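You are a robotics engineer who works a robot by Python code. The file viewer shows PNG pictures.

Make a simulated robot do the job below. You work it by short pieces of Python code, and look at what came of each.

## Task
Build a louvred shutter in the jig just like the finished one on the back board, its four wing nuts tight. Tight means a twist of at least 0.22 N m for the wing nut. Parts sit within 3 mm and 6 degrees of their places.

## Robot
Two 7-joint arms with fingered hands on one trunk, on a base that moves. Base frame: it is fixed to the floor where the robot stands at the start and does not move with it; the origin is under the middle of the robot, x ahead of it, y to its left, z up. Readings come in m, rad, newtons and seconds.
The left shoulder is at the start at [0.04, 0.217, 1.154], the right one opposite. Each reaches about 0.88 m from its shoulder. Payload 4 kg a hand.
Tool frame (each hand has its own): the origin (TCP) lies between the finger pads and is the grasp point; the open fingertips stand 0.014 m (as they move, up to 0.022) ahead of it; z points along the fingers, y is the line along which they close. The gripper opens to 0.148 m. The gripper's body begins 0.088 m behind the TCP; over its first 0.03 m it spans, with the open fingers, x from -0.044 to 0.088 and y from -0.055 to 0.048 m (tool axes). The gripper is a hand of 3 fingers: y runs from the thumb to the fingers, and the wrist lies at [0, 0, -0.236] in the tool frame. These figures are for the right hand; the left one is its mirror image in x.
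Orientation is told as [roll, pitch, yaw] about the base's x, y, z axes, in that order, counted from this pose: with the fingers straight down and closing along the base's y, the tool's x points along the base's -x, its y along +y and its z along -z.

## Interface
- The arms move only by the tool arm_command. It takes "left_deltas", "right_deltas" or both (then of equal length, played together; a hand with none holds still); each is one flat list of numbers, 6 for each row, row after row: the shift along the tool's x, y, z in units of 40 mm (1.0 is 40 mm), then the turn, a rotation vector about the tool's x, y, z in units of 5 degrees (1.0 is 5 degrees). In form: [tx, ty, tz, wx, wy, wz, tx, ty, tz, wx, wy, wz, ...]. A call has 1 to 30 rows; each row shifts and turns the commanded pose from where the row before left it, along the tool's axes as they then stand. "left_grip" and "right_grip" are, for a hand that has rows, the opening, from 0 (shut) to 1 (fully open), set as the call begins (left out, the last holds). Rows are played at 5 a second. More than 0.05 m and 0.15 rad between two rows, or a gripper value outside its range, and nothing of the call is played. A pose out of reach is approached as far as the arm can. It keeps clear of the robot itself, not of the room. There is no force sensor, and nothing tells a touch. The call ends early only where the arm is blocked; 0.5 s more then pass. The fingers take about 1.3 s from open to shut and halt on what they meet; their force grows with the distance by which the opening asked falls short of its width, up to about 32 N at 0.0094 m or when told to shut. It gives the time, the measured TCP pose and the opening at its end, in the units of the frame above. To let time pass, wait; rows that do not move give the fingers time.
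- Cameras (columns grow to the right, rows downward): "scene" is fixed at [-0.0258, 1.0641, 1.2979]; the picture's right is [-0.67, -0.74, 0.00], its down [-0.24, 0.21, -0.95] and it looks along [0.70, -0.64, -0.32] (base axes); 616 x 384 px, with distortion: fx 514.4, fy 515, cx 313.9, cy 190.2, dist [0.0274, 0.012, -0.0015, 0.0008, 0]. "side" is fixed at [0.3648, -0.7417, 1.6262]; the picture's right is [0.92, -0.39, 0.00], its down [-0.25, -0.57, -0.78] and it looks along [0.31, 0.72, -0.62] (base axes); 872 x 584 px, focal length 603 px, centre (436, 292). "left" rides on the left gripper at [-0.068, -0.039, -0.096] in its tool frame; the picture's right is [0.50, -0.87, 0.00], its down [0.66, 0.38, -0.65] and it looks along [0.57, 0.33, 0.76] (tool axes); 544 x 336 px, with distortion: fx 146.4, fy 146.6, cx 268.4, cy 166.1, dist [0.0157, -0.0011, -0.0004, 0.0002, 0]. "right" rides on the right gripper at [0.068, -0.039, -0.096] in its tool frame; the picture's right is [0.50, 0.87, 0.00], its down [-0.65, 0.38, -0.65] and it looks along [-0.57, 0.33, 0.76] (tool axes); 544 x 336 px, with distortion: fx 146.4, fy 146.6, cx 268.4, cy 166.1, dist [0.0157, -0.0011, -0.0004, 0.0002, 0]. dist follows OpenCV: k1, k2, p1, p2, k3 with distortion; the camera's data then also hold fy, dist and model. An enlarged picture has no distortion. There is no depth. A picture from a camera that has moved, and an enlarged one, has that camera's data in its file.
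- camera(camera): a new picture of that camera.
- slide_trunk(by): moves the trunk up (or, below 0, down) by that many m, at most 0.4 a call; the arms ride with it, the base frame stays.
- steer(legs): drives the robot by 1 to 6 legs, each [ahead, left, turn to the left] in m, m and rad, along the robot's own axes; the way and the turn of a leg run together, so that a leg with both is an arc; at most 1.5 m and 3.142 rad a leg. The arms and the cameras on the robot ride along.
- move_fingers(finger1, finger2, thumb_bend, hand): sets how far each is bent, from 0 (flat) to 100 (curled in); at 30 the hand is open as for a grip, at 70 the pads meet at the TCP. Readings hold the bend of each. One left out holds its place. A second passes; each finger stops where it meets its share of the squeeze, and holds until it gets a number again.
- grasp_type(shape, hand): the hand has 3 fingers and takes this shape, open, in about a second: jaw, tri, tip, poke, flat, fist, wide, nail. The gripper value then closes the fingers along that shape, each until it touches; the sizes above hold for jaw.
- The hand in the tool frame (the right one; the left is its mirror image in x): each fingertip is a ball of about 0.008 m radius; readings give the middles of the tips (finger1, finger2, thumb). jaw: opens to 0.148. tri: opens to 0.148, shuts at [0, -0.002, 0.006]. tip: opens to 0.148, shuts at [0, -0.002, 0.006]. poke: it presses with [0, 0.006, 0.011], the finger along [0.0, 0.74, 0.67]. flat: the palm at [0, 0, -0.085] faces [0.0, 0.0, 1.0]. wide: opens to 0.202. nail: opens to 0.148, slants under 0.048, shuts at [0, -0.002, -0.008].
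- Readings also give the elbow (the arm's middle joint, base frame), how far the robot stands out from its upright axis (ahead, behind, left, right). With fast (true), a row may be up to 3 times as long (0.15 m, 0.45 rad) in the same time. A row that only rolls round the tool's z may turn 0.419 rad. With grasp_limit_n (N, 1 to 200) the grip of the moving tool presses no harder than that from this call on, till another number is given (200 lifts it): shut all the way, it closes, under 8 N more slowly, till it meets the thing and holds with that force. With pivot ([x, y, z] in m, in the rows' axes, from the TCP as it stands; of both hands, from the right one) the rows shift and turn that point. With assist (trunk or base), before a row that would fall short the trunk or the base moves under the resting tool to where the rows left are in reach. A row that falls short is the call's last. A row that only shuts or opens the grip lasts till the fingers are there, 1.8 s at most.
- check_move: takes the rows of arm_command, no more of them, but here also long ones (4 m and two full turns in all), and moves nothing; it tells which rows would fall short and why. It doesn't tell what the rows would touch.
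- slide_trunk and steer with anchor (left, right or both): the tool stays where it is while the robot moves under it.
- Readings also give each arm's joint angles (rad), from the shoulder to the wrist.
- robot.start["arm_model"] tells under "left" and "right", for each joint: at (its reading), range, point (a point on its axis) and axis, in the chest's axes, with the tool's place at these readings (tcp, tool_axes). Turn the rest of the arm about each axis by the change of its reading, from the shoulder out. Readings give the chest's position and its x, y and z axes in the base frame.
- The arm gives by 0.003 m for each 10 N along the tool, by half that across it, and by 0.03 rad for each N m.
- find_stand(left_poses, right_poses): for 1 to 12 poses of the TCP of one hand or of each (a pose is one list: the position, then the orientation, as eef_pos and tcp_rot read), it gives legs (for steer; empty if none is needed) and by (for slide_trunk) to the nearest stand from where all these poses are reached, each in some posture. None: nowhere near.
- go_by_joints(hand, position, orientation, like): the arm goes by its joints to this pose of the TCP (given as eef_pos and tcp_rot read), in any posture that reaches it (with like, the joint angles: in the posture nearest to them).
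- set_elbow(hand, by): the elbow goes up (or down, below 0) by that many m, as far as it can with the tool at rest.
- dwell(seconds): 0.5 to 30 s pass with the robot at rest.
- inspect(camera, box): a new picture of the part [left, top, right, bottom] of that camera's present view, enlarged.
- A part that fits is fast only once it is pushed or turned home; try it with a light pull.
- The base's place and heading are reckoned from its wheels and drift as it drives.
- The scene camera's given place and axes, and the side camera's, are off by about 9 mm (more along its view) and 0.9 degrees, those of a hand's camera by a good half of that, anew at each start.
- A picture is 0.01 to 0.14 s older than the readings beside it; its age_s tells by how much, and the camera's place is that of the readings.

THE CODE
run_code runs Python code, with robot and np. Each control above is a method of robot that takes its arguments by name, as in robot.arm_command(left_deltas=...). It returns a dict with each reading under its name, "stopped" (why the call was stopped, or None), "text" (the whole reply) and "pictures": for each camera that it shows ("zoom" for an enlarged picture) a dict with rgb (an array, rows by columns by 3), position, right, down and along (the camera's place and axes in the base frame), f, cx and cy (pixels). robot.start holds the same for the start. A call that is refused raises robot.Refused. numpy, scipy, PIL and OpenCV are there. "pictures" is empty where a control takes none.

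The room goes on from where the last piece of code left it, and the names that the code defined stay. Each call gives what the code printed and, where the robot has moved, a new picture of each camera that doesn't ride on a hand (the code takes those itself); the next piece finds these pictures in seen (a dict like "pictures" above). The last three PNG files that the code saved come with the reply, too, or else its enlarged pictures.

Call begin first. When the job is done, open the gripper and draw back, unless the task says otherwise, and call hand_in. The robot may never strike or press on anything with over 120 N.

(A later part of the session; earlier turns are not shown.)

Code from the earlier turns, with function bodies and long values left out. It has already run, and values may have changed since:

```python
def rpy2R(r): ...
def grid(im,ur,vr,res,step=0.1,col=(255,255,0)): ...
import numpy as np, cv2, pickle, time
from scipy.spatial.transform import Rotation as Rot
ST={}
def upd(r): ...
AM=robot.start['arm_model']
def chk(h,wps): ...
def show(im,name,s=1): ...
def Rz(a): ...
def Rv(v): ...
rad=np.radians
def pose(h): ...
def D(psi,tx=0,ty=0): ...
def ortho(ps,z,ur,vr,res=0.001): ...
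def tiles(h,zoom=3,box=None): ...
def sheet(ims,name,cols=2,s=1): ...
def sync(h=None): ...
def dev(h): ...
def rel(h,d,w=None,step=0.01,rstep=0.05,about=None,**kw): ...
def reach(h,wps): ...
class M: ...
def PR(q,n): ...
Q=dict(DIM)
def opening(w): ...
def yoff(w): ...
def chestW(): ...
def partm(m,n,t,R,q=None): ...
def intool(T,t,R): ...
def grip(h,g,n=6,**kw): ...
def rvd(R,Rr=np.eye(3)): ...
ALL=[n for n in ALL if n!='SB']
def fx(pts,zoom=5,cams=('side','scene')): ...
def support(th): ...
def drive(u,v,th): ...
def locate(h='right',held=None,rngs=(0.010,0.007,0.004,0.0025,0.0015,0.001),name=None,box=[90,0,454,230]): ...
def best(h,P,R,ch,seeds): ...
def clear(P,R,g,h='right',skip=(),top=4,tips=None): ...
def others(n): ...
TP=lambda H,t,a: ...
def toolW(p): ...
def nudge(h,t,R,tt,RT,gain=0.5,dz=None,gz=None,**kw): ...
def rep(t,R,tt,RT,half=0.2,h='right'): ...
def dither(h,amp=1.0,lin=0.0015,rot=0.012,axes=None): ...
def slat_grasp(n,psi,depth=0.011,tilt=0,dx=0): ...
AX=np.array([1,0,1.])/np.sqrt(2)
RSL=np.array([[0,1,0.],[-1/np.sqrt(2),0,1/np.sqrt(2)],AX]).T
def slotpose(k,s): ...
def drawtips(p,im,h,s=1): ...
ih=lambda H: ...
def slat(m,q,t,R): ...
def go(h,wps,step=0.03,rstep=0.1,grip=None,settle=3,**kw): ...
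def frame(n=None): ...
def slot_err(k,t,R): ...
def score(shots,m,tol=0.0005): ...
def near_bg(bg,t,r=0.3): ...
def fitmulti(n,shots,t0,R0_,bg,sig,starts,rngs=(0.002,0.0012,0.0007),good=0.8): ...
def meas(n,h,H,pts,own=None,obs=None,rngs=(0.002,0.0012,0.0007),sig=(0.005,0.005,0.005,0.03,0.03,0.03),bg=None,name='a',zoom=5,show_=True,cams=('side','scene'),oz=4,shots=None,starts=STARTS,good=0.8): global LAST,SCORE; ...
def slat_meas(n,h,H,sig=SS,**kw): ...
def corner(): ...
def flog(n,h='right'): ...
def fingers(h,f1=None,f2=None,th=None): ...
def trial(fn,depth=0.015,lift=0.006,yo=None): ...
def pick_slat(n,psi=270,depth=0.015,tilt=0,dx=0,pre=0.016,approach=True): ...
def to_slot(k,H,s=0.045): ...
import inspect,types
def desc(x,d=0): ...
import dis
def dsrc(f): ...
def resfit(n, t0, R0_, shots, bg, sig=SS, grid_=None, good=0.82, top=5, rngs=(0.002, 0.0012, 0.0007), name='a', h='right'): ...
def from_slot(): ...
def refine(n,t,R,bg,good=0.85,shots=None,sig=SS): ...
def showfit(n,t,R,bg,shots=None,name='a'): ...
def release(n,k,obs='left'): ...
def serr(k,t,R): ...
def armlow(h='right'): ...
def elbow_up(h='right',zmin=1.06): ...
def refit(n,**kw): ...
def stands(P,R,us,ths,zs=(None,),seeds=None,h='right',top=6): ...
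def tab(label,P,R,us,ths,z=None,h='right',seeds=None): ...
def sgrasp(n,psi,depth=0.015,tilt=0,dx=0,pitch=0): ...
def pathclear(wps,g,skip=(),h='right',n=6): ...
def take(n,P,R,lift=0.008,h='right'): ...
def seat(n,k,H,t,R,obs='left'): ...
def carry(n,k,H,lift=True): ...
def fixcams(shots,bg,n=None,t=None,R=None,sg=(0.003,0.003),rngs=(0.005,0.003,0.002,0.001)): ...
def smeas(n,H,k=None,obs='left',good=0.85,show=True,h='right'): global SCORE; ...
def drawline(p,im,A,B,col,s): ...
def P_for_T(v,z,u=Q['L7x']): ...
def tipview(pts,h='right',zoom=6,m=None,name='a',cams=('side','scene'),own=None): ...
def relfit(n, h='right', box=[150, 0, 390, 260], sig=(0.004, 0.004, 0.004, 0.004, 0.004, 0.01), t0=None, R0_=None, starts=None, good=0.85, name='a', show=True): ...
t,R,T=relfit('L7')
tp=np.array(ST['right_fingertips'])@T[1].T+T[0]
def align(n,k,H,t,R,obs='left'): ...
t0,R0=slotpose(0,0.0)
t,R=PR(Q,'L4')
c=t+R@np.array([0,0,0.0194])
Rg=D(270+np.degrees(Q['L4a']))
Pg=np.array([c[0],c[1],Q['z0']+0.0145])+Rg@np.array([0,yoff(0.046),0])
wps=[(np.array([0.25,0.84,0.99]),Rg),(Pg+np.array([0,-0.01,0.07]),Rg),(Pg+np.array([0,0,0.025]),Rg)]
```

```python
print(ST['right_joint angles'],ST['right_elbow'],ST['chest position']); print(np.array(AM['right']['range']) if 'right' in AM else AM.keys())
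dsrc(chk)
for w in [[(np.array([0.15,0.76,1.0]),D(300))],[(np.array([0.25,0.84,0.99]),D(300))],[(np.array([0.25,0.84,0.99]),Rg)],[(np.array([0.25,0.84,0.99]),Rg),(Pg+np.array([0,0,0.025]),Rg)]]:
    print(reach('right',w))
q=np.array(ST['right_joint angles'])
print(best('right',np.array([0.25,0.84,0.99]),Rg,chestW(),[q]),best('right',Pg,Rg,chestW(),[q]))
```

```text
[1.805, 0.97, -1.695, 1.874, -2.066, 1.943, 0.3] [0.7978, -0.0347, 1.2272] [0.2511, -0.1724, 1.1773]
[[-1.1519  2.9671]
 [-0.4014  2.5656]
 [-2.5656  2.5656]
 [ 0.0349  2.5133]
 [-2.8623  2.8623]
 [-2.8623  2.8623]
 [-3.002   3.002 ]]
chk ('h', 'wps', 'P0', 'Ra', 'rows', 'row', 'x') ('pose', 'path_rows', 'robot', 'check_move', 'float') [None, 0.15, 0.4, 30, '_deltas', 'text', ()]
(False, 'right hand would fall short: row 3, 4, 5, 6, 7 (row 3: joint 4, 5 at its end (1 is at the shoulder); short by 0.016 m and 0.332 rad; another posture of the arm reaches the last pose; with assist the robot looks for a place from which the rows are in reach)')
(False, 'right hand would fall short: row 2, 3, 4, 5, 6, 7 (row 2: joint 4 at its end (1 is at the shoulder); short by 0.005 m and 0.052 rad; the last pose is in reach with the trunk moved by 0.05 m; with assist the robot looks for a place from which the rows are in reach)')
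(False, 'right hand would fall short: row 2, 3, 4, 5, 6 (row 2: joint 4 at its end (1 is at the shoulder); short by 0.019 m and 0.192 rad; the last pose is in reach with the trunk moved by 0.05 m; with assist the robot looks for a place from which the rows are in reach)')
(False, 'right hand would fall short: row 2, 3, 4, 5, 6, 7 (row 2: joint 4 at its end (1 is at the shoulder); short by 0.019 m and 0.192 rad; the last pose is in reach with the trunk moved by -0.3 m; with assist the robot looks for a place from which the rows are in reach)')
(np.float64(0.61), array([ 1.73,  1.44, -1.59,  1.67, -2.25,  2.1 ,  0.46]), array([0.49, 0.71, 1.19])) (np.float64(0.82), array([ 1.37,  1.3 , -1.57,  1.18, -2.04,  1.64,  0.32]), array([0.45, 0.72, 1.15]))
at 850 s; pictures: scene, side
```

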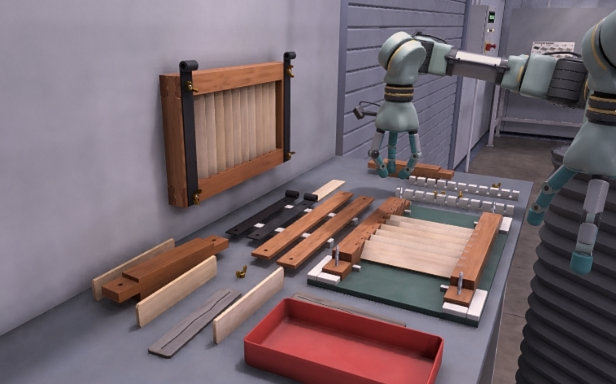

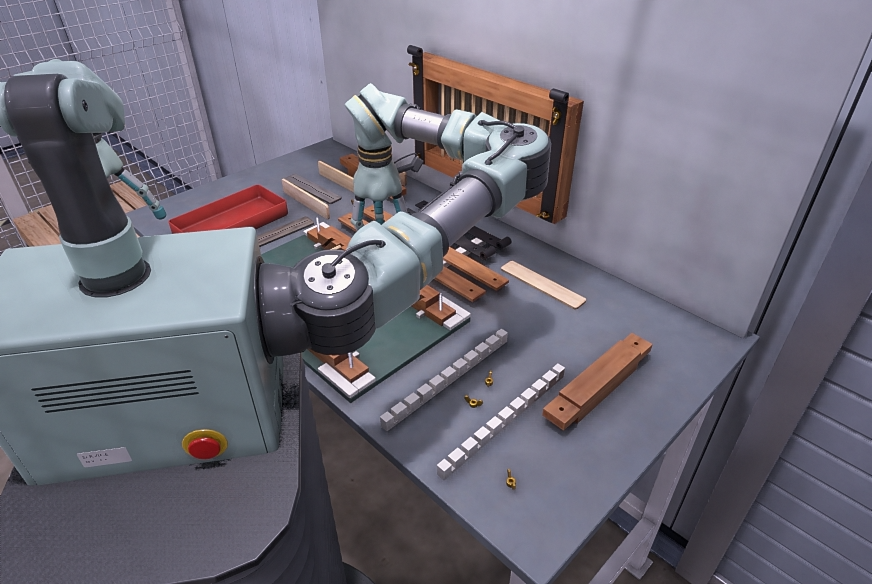

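```python
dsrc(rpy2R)
used=set()
for k,v in list(globals().items()):
    if isinstance(v,types.FunctionType) and v.__globals__ is globals():
        def walk(c):
            for ins in dis.get_instructions(c):
                if ins.opname=='LOAD_GLOBAL': used.add(ins.argval)
            for x in c.co_consts:
                if hasattr(x,'co_code'): walk(x)
        walk(v.__code__)
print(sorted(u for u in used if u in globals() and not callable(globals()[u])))
print(np.round(R0,2))
R0=np.diag([-1.,1,-1]); sync()
print(np.round(pose('right')[1],2),np.round(D(323),2),np.round(pose('left')[1],2),sep='\n')
```

```text
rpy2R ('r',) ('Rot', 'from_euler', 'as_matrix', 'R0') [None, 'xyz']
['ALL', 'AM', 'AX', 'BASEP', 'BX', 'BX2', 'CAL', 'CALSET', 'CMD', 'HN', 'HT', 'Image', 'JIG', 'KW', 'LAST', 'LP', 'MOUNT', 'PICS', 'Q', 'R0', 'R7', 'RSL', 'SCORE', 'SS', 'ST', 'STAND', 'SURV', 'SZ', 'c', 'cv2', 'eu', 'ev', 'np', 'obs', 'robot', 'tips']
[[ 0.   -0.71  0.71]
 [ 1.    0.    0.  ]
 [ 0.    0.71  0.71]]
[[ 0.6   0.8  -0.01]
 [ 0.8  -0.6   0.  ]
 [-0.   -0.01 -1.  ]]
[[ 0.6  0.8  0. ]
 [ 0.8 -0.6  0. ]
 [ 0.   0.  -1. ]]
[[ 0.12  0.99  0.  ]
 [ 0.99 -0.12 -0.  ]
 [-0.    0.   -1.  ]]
at 850 s; pictures: none, as the robot has not moved
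```

```python
for k,v in list(globals().items()):
    if isinstance(v,types.FunctionType) and v.__globals__ is globals():
        used=set(); walk(v.__code__)
        x=used&{'c','obs','tips','eu','ev','R0','SZ','BX','BX2'}
        if x: print(k,x)
def rpy2R(r): return Rot.from_euler('xyz',r).as_matrix()@np.diag([-1.,1,-1])
_=locate('right')
wps=[(np.array([0.25,0.84,0.99]),Rg),(Pg+np.array([0,-0.01,0.07]),Rg),(Pg+np.array([0,0,0.025]),Rg)]
print(pathclear(wps,opening(0.052)))
go('right',wps,grip=opening(0.052),settle=4)
t,R,T=relfit('L4',sig=(0.005,0.005,0.003,0.004,0.004,0.03),box=[130,0,410,280])
tp=np.array(ST['right_fingertips'])@T[1].T+T[0]
print(np.round((tp-t)@R*1000,1),dev('right'),t)
```

```text
rpy2R {'R0'}
R2rpy {'R0'}
B0 {'eu', 'ev'}
look {'SZ'}
tiles {'SZ'}
f {'obs', 'c'}
corner {'BX2', 'BX'}
P_for_T {'tips'}
locate n 1801 med 0.18 shift [-0.01 -0.   -0.  ] base [ 0.2606  0.1714 54.659 ]
[('C2', 19.1), ('L4', 22.9), ('modelnuts', 23.5), ('model', 52.6)]
  relfit [0.9] [-1.6  0.8  2.2] [-0.44 -1.63  0.57]
[[ 41.  -26.5 -12.7]
 [-37.3 -28.2 -12.2]
 [  2.8 -28.1  55.2]] (array([-1.3,  3.1, -2.5]), array([-5. , -3. ,  0.4])) [0.2669 0.9233 0.8547]
at 854 s; pictures: scene, side, a.png
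```

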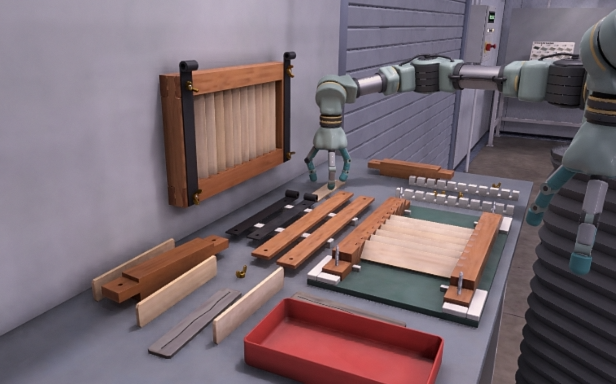

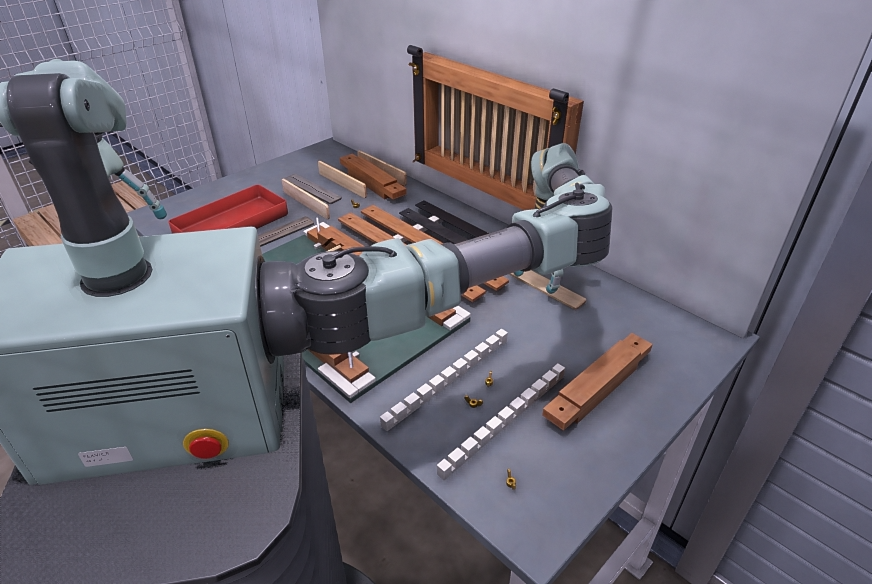

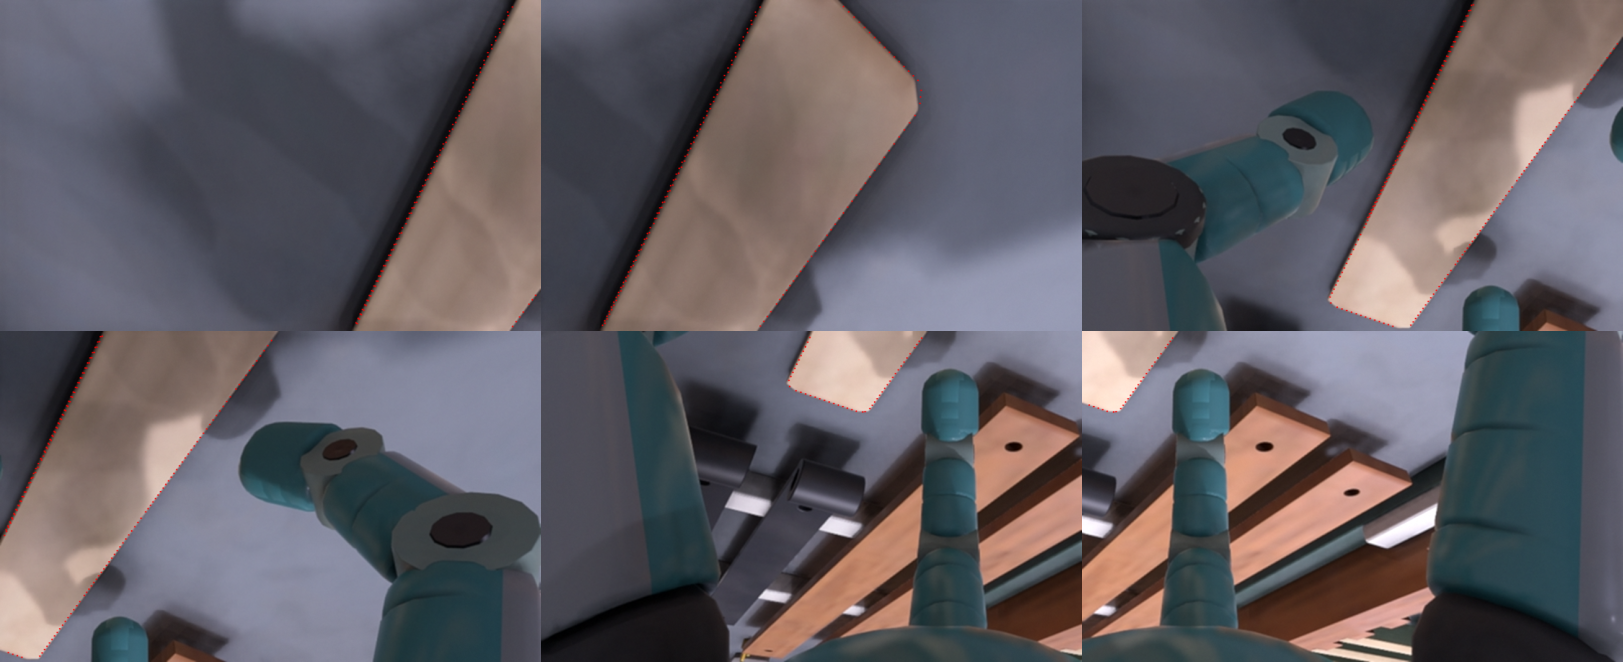

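```python
rel('right',np.array([-0.002,0,-0.015]),step=0.005,settle=3)
for i in range(7):
    P,R=pose('right'); print(round(P[2],4),dev('right')[0],np.round(np.array(ST['right_fingertips'])*1000,1).tolist(),ST['right_bend'])
    if i==6: break
    rel('right',np.array([0,0,-0.0015]),step=0.002,settle=2)
m=M(); partm(m,'L4',*PR(Q,'L4'))
_=tipview([np.array([0.268,0.94,0.86])],m=m,own=[np.array([0.268,0.94,0.855])])
```

```text
0.8724 [-0.8  1.4 -1.5] [[39.0, 22.8, 5.9], [-39.3, 23.1, 6.3], [0.0, -44.7, 5.6]] [50.0, 50.0, 50.0]
0.8699 [-1.1  2.5 -2.5] [[39.0, 22.8, 5.9], [-39.3, 23.1, 6.3], [0.0, -44.7, 5.6]] [50.0, 50.0, 50.0]
0.8705 [-0.1  2.  -0.4] [[39.0, 22.8, 5.9], [-39.3, 23.1, 6.3], [0.0, -44.7, 5.6]] [50.0, 50.0, 50.0]
0.8674 [-0.4  1.4 -2. ] [[39.0, 22.8, 5.9], [-39.3, 23.1, 6.3], [0.0, -44.7, 5.6]] [50.0, 50.0, 50.0]
0.8671 [-0.1  2.1 -0.8] [[39.0, 22.8, 5.9], [-39.3, 23.1, 6.3], [0.0, -44.7, 5.6]] [50.0, 50.0, 50.0]
0.8649 [-1.2  2.1 -1.5] [[39.0, 22.8, 5.9], [-39.3, 23.1, 6.3], [0.0, -44.7, 5.6]] [50.0, 50.0, 50.0]
0.8646 [-0.9  1.8 -0.3] [[38.3, 22.4, 6.3], [-39.6, 22.2, 5.5], [0.0, -44.7, 5.6]] [50.0, 50.0, 50.0]
at 860 s; pictures: scene, side, a.png
```

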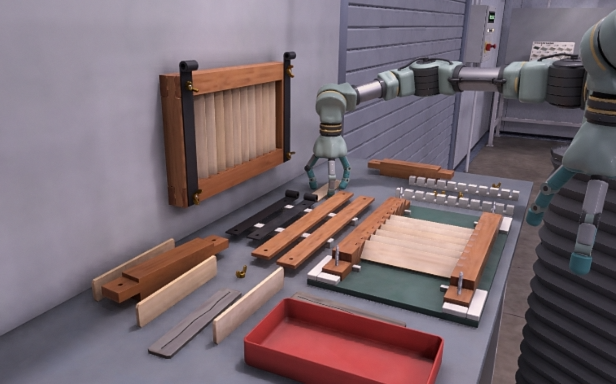

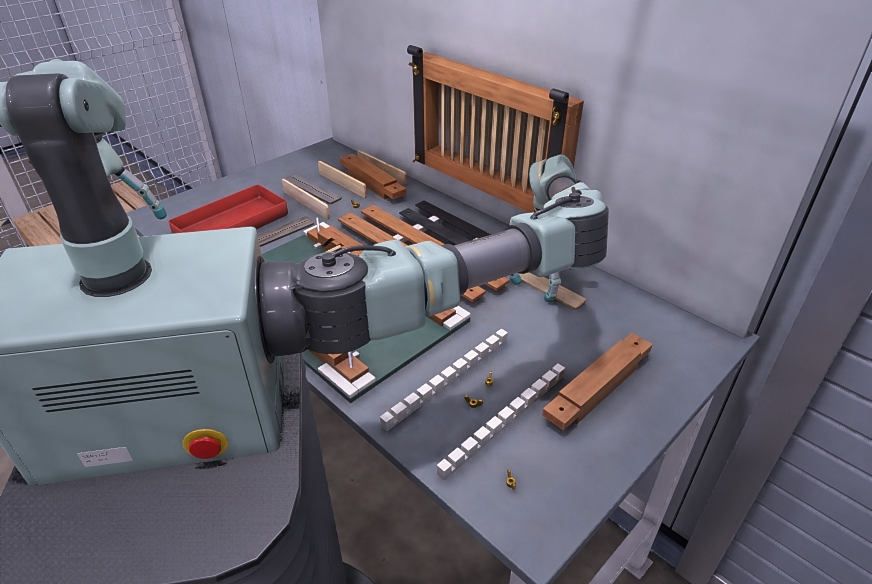

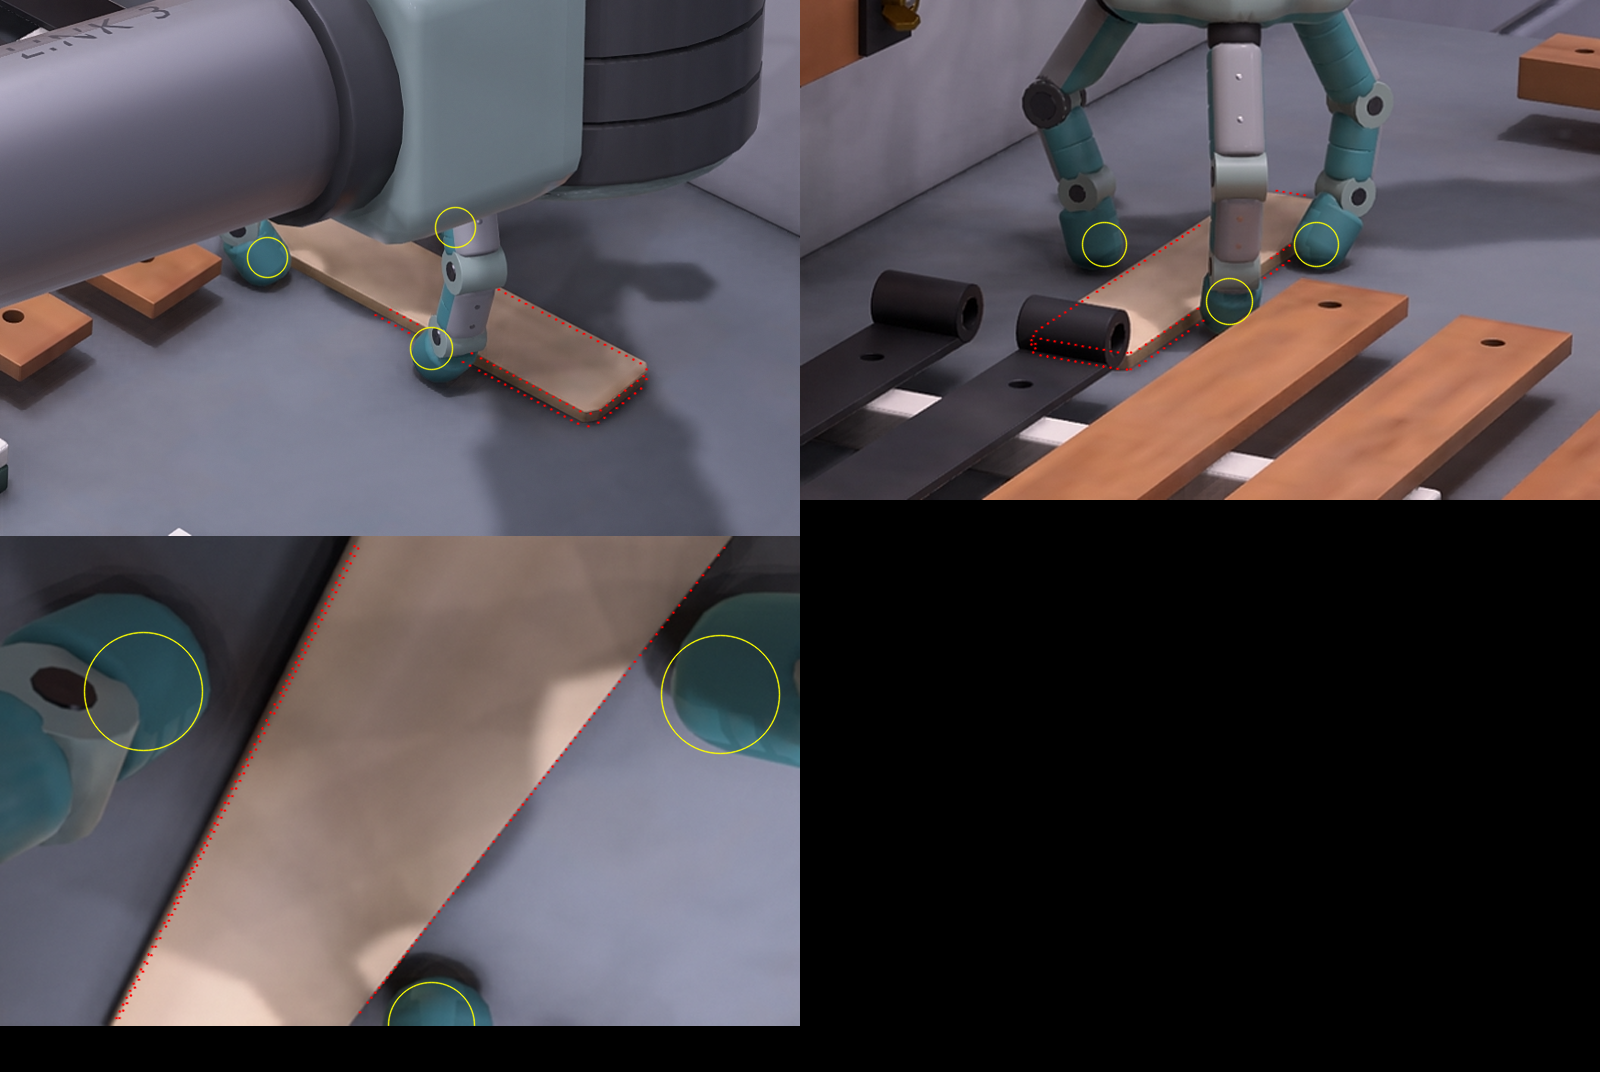

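```python
grip('right',opening(0.034),n=10,grasp_limit_n=200)
t,R=PR(Q,'L4'); t=np.array([0.2675,0.9228,0.8525])
H=intool(pose('right'),t,R); print(H)
ALL.remove('L4')
rel('right',np.array([0,0,0.007]),step=0.002,settle=3)
print(ST['right_fingertips'])
LPF=[(-0.07,0,0.02),(0.07,0,0.02)]
t,R=meas('L4','right',H,LPF,own=('right',[130,0,410,280]),sig=(0.003,0.003,0.004,0.05,0.05,0.03),zoom=6,good=0.8)
print(t,rvd(R,PR(Q,'L4')[1]))
```

```text
grip 0.0508 [[0.0288, 0.0181, 0.0064], [-0.0303, 0.0173, 0.0057], [0.0007, -0.0329, 0.0062]] [1.3 2.6 5.5] [-5.1 10.   1.5]
(array([-0.0001,  0.0112,  0.018 ]), array([[ 0.9999,  0.01  ,  0.0015],
       [ 0.0015, -0.005 , -1.    ],
       [-0.01  ,  0.9999, -0.005 ]]))
[[0.0292, 0.017, 0.0062], [-0.0305, 0.0184, 0.0065], [0.0007, -0.0329, 0.0062]]
  score [np.float64(0.08), np.float64(0.07), np.float64(0.07), np.float64(0.07), np.float64(0.06)]
[0.2653 0.9173 0.8531] [ 2.34 -0.33  0.09]
at 865 s; pictures: scene, side, a.png
```

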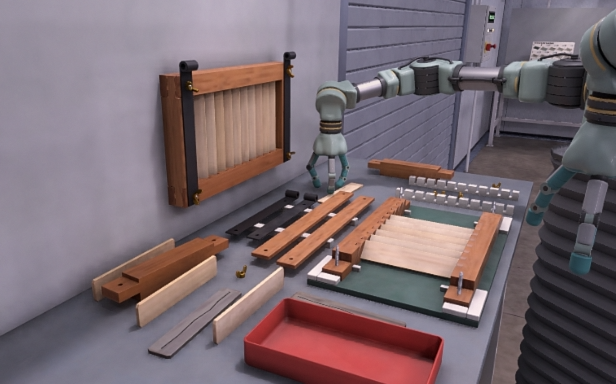

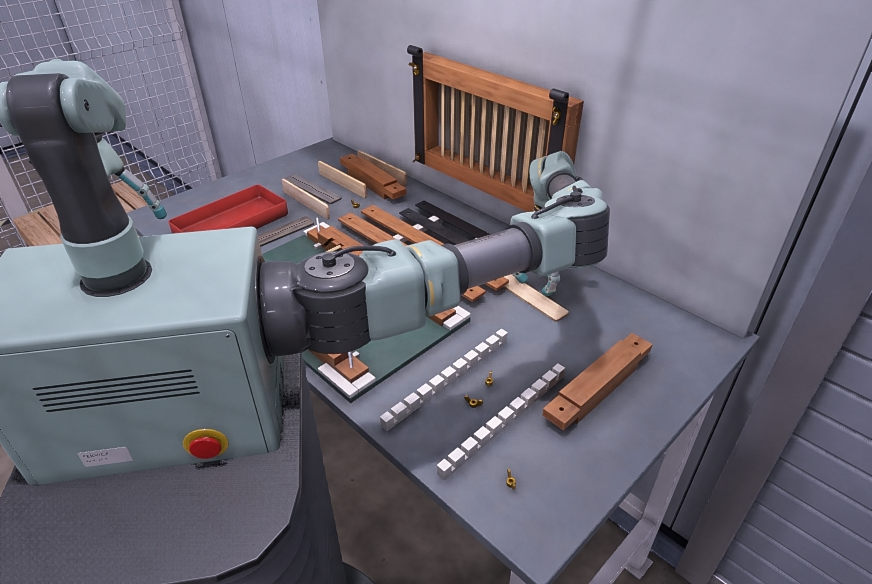

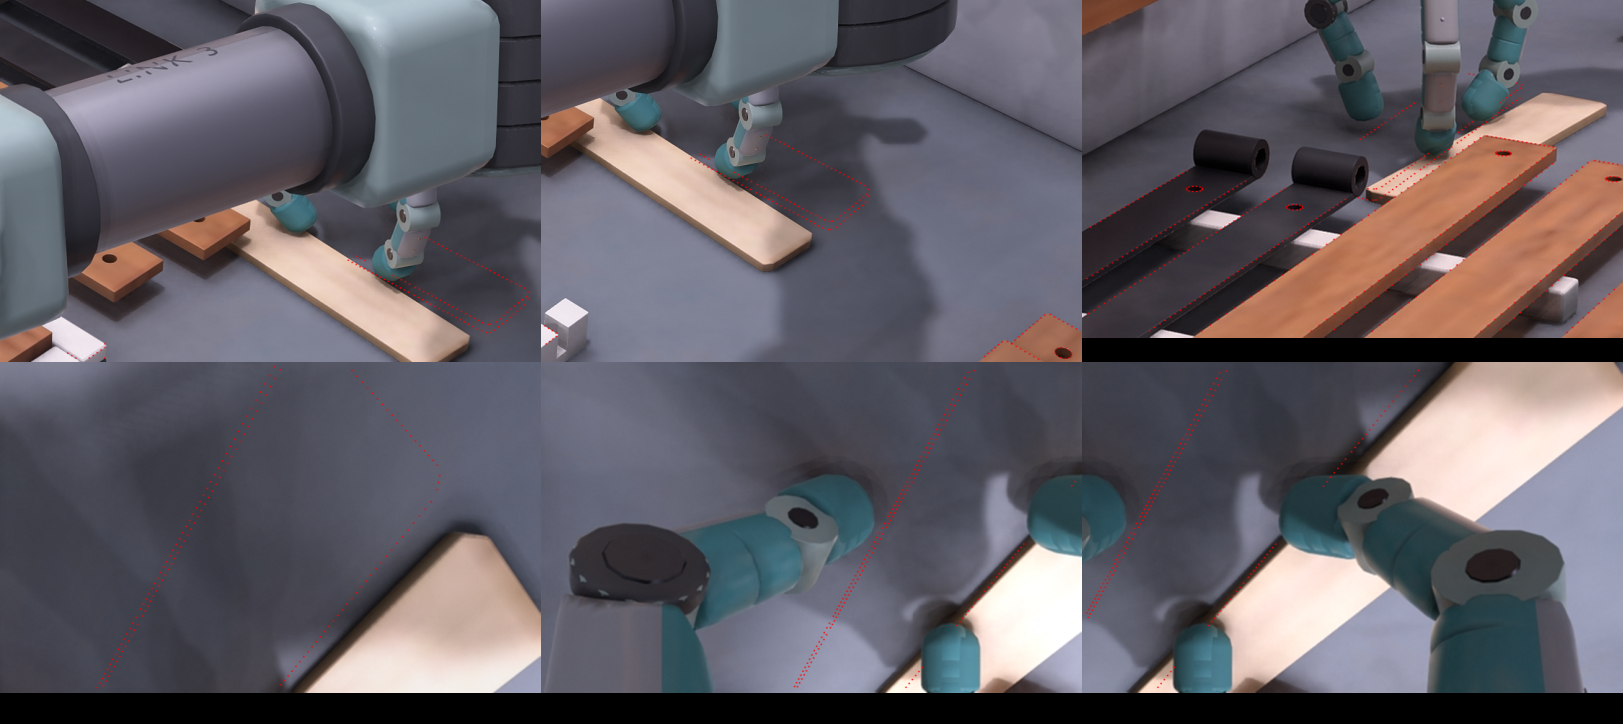

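```python
rel('right',np.array([0,0,0.02]),step=0.005,settle=0)
go('right',[(np.array([0.29,0.90,0.96]),D(270))],settle=3)
ps=tiles('right',zoom=3,box=[110,0,430,280])
ur,vr=(0.1,0.45),(0.8,1.02)
show(grid(ortho(ps,0.8555,ur,vr,0.0003),ur,vr,0.0003,0.02),'b')
r=robot.grasp_type(shape='nail',hand='right'); upd(r); print(r['text'][:600])
ims=[]
for o in (0.08,0.066,0.057,0.048,0.035,0.02):
    grip('right',o/0.148,n=6)
    p=fx([np.array([0.29,0.90,0.975])],zoom=8,cams=('scene',))[0][0]
    im=cv2.resize(p['rgb'],None,fx=1.3,fy=1.3,interpolation=cv2.INTER_CUBIC); drawtips(p,im,'right',1.3); ims.append(im)
sheet(ims,'a',cols=2)
```

```text
clock: 868.9
left_eef_pos: [0.1914, 0.3905, 1.0465]
left_tcp_rot: [0.008, -0.005, -2.887]
left_opening: 0.1468
left_shape: jaw
left_bend: [30.0, 30.0, 31.0]
left_fingertips: [[-0.071, 0.0409, 0.006], [0.0707, 0.0409, 0.0055], [0.0003, -0.0829, 0.0051]]
left_joint angles: [1.925, 0.581, -1.784, 1.529, -1.892, 1.915, 0.787]
left_elbow: [-0.0548, 0.2508, 1.2779]
right_eef_pos: [0.9381, 0.0656, 0.9593]
right_tcp_rot: [0.002, 0.005, 1.953]
right_opening: 0.1382
right_shape: nail
right_bend: [31.0, 31.0, 33.0]
right_fingertips: [[0.0699, 0.0399, 0.0064], [-0.0698, 0.0409, 0.0076], [-0.0001, -0.08, 0
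grip 0.0794 [[0.0409, 0.0249, 0.0058], [-0.0406, 0.0241, 0.0061], [0.001, -0.0478, 0.006]] [-0.7  1.6 -1. ] [-2.  -5.   1.2]
grip 0.0646 [[0.035, 0.02, 0.0023], [-0.0347, 0.02, 0.0035], [0.0006, -0.0407, 0.0019]] [-0.7  1.6 -1. ] [-2.  -5.   1.2]
grip 0.0558 [[0.0307, 0.0185, -0.0035], [-0.0308, 0.0182, -0.0033], [0.0, -0.0359, -0.0029]] [-0.7  1.6 -1. ] [-2.  -5.   1.2]
grip 0.0484 [[0.0273, 0.0166, -0.0072], [-0.0276, 0.0161, -0.0074], [-0.0005, -0.0323, -0.0076]] [-0.7  1.6 -1. ] [-2.  -5.   1.2]
grip 0.0348 [[0.0219, 0.0126, -0.0083], [-0.0218, 0.0136, -0.0073], [0.0, -0.0263, -0.0083]] [-0.7  1.6 -1. ] [-2.  -5.   1.2]
grip 0.0198 [[0.0159, 0.0086, -0.0079], [-0.0149, 0.008, -0.0086], [-0.0004, -0.0182, -0.0082]] [-0.7  1.6 -1. ] [-2.  -5.   1.2]
at 881 s; pictures: scene, side, b.png, a.png
```

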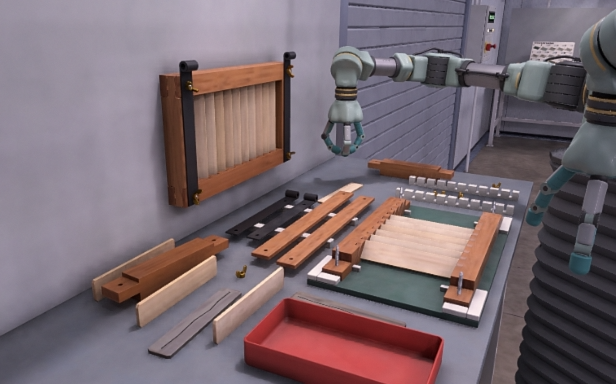

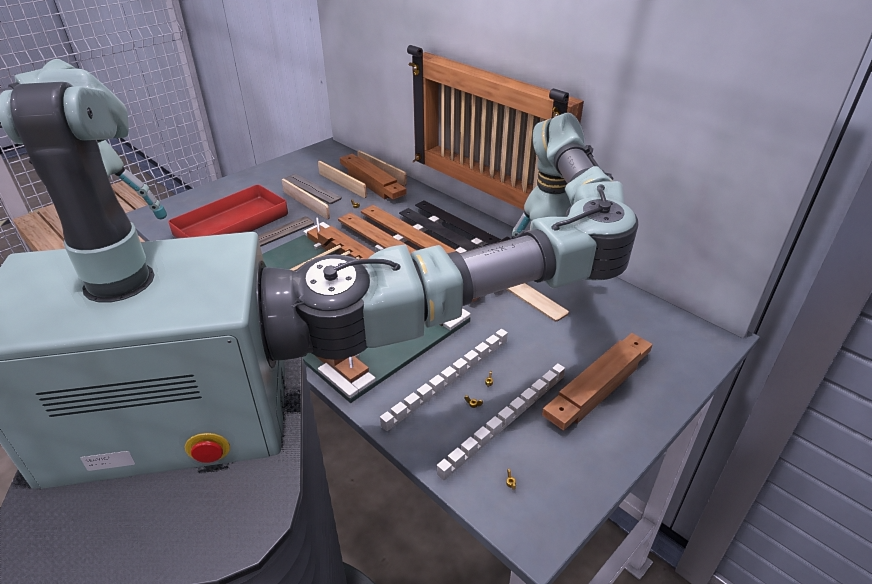

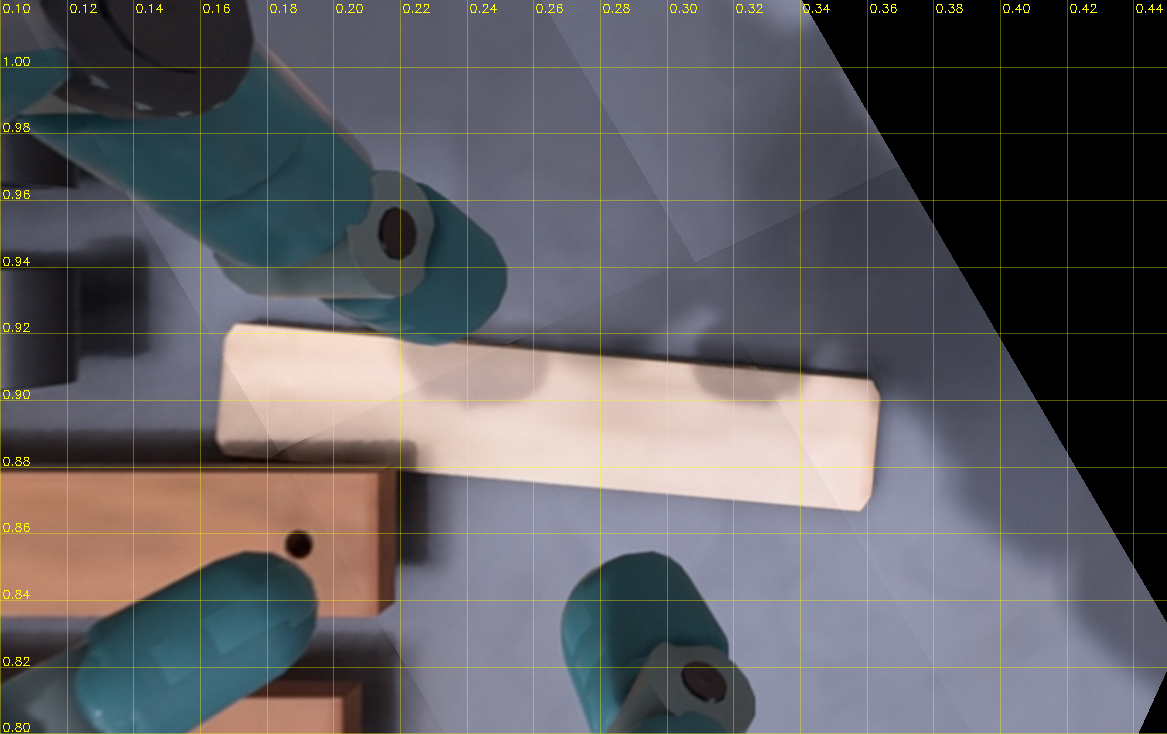

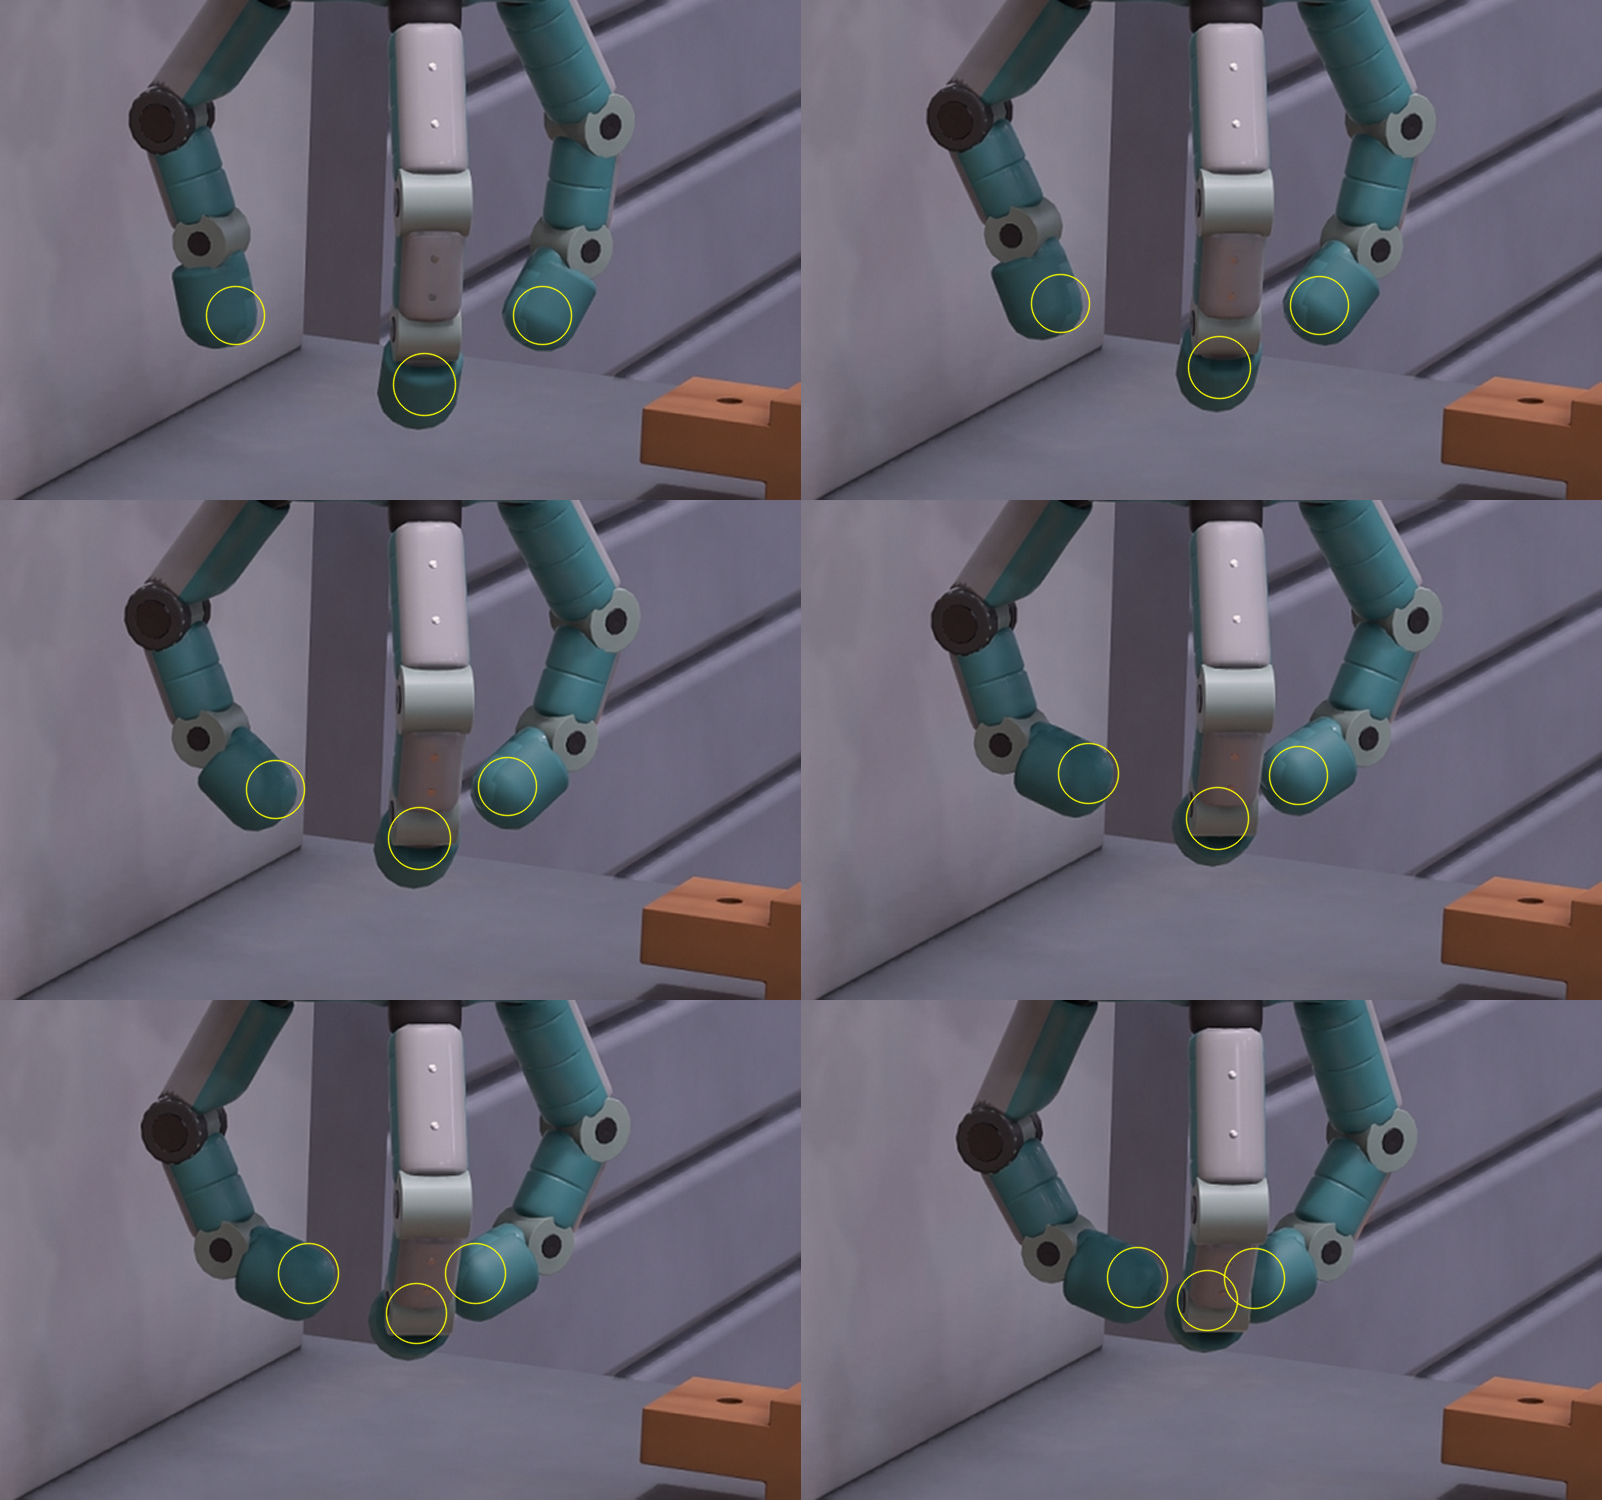

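```python
r=robot.grasp_type(shape='jaw',hand='right'); upd(r)
grip('right',opening(0.006),n=8)
def touch_down(h='right',maxd=0.012,step=0.001,need=1,dirv=(0,0,-1),verb=True):
    ref=np.array(ST[h+'_fingertips']); hit=np.zeros(3,bool); d=0
    while d<maxd-1e-9:
        rel(h,np.array(dirv,float)*step,step=0.002,settle=2); d+=step
        now=np.array(ST[h+'_fingertips']); hit|=(np.abs(now-ref).max(1)>1e-6)
        if hit.sum()>=need: break
    if verb: print('  touch',hit,'after %.1f mm'%(d*1000),'z',round(pose(h)[0][2],4),dev(h)[0])
    return hit,d
Rg=D(265); Pd=np.array([0.275,0.8945,0.8555+0.015+0.006])+Rg@np.array([0,0.0037,0])
print(pathclear([(Pd,Rg)],opening(0.006)))
go('right',[(Pd,Rg)],step=0.015,settle=4)
touch_down(maxd=0.010,need=2)
rel('right',np.array([0,0,-0.001]),settle=1)
rel('right',np.array([0.035,0.004,0]),step=0.004,settle=0)
rel('right',np.array([0.04,-0.02,0]),w=np.array([0,0,rad(5)]),step=0.004,settle=2)
rel('right',np.array([0,0,0.04]),step=0.008,settle=3)
ps=tiles('right',zoom=3,box=[110,0,430,280])
ur,vr=(0.15,0.5),(0.78,1.0)
show(grid(ortho(ps,0.8555,ur,vr,0.0003),ur,vr,0.0003,0.02),'b')
```

```text
grip 0.0129 [[0.0122, 0.0069, 0.0062], [-0.0128, 0.0065, 0.006], [0.0, -0.0138, 0.0059]] [-0.7  1.6 -1. ] [-2.  -5.   1.2]
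[('bench', 12.7), ('C2', 15.6), ('C1', 55.1), ('modelnuts', 61.5)]
  touch [ True  True False] after 7.0 mm z 0.8704 [-1.3  1.9  0.9]
at 901 s; pictures: scene, side, b.png
```

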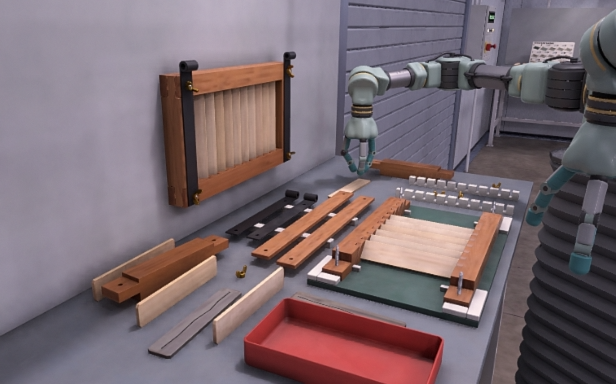

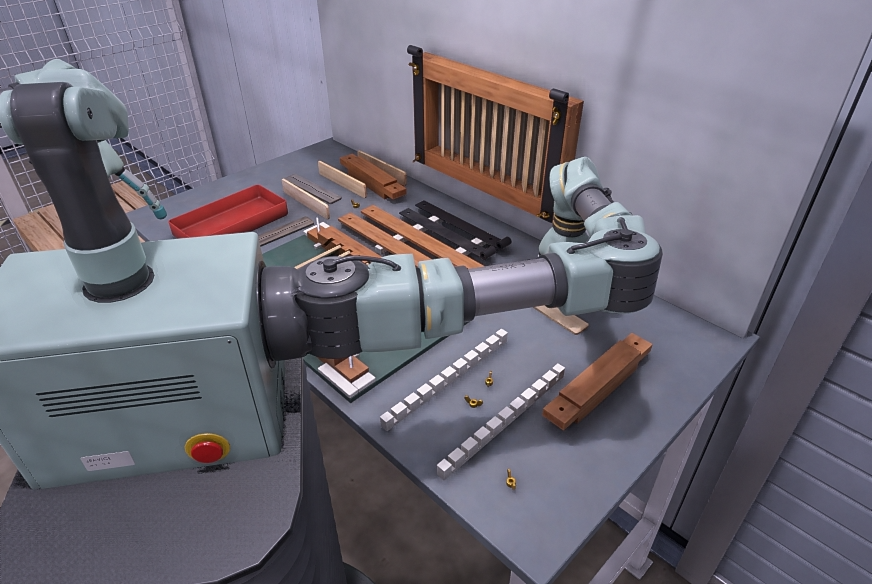

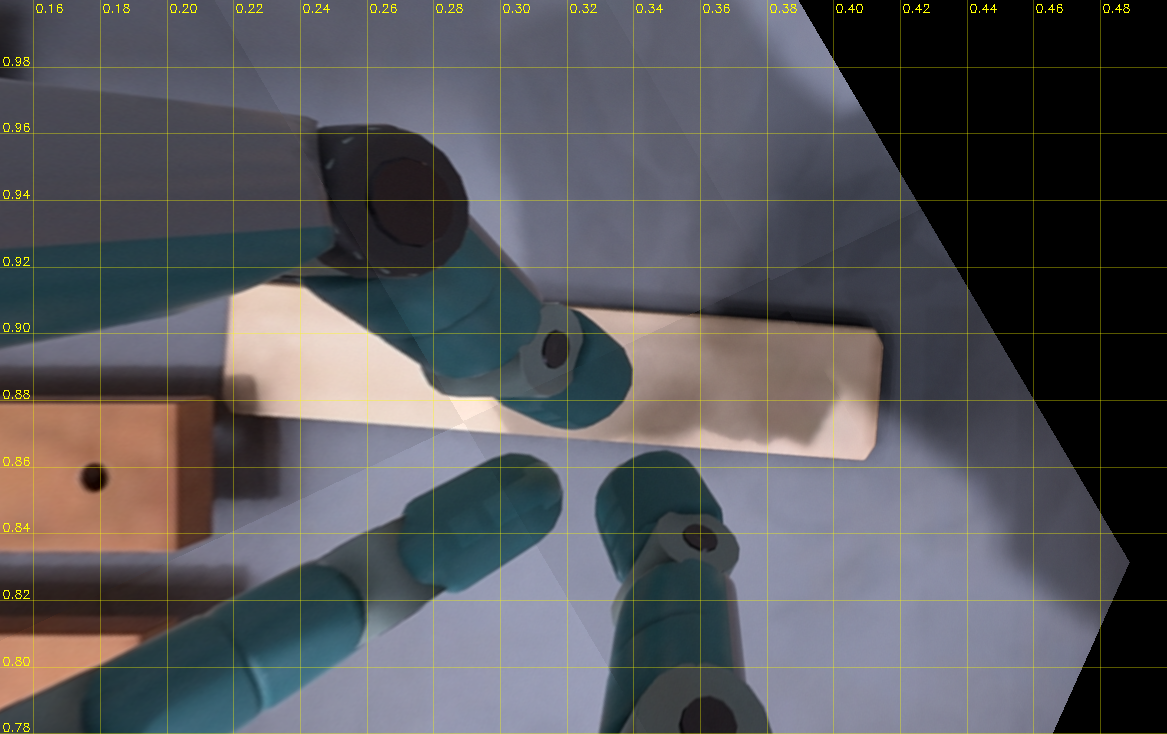

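```python
a4=rad(-4.2); R4=Rz(a4)@Rv(np.array([-np.pi/2,0,0])); c4=np.array([0.316,0.889,0.8525]); t4=c4-R4@np.array([0,0,0.0194])
rel('right',np.array([0,0,0.02]),settle=0)
r=robot.grasp_type(shape='nail',hand='right'); upd(r)
grip('right',0.060/0.148,n=8)
Rg=D(270-4.2); Pg=c4+Rg@np.array([0,0.0093,0]); Pg[2]=0.880
go('right',[(Pg,Rg)],step=0.015,settle=4)
t4,R4,T=relfit('L4',sig=(0.005,0.005,0.003,0.004,0.004,0.03),box=[130,0,410,280],t0=t4,R0_=R4)
tp=np.array(ST['right_fingertips'])@T[1].T+T[0]
print(np.round((tp-t4)@R4*1000,1),dev('right'),t4)
```

```text
grip 0.0596 [[0.0338, 0.0184, -0.0012], [-0.0323, 0.0192, -0.0007], [0.0005, -0.0377, -0.0011]] [-1.7  2.1 -1.3] [-3.  -3.   4.2]
  relfit [0.87] [-1.6 -0.6  1.7] [-0.78 -0.92  0.39]
[[ 34.7 -25.8  -6.1]
 [-31.4 -26.3  -6.8]
 [  1.5 -26.8  50.1]] (array([-1.3,  1.6, -0.6]), array([-2.2, -2.8,  3.5])) [0.313  0.869  0.8542]
at 908 s; pictures: scene, side, a.png
```

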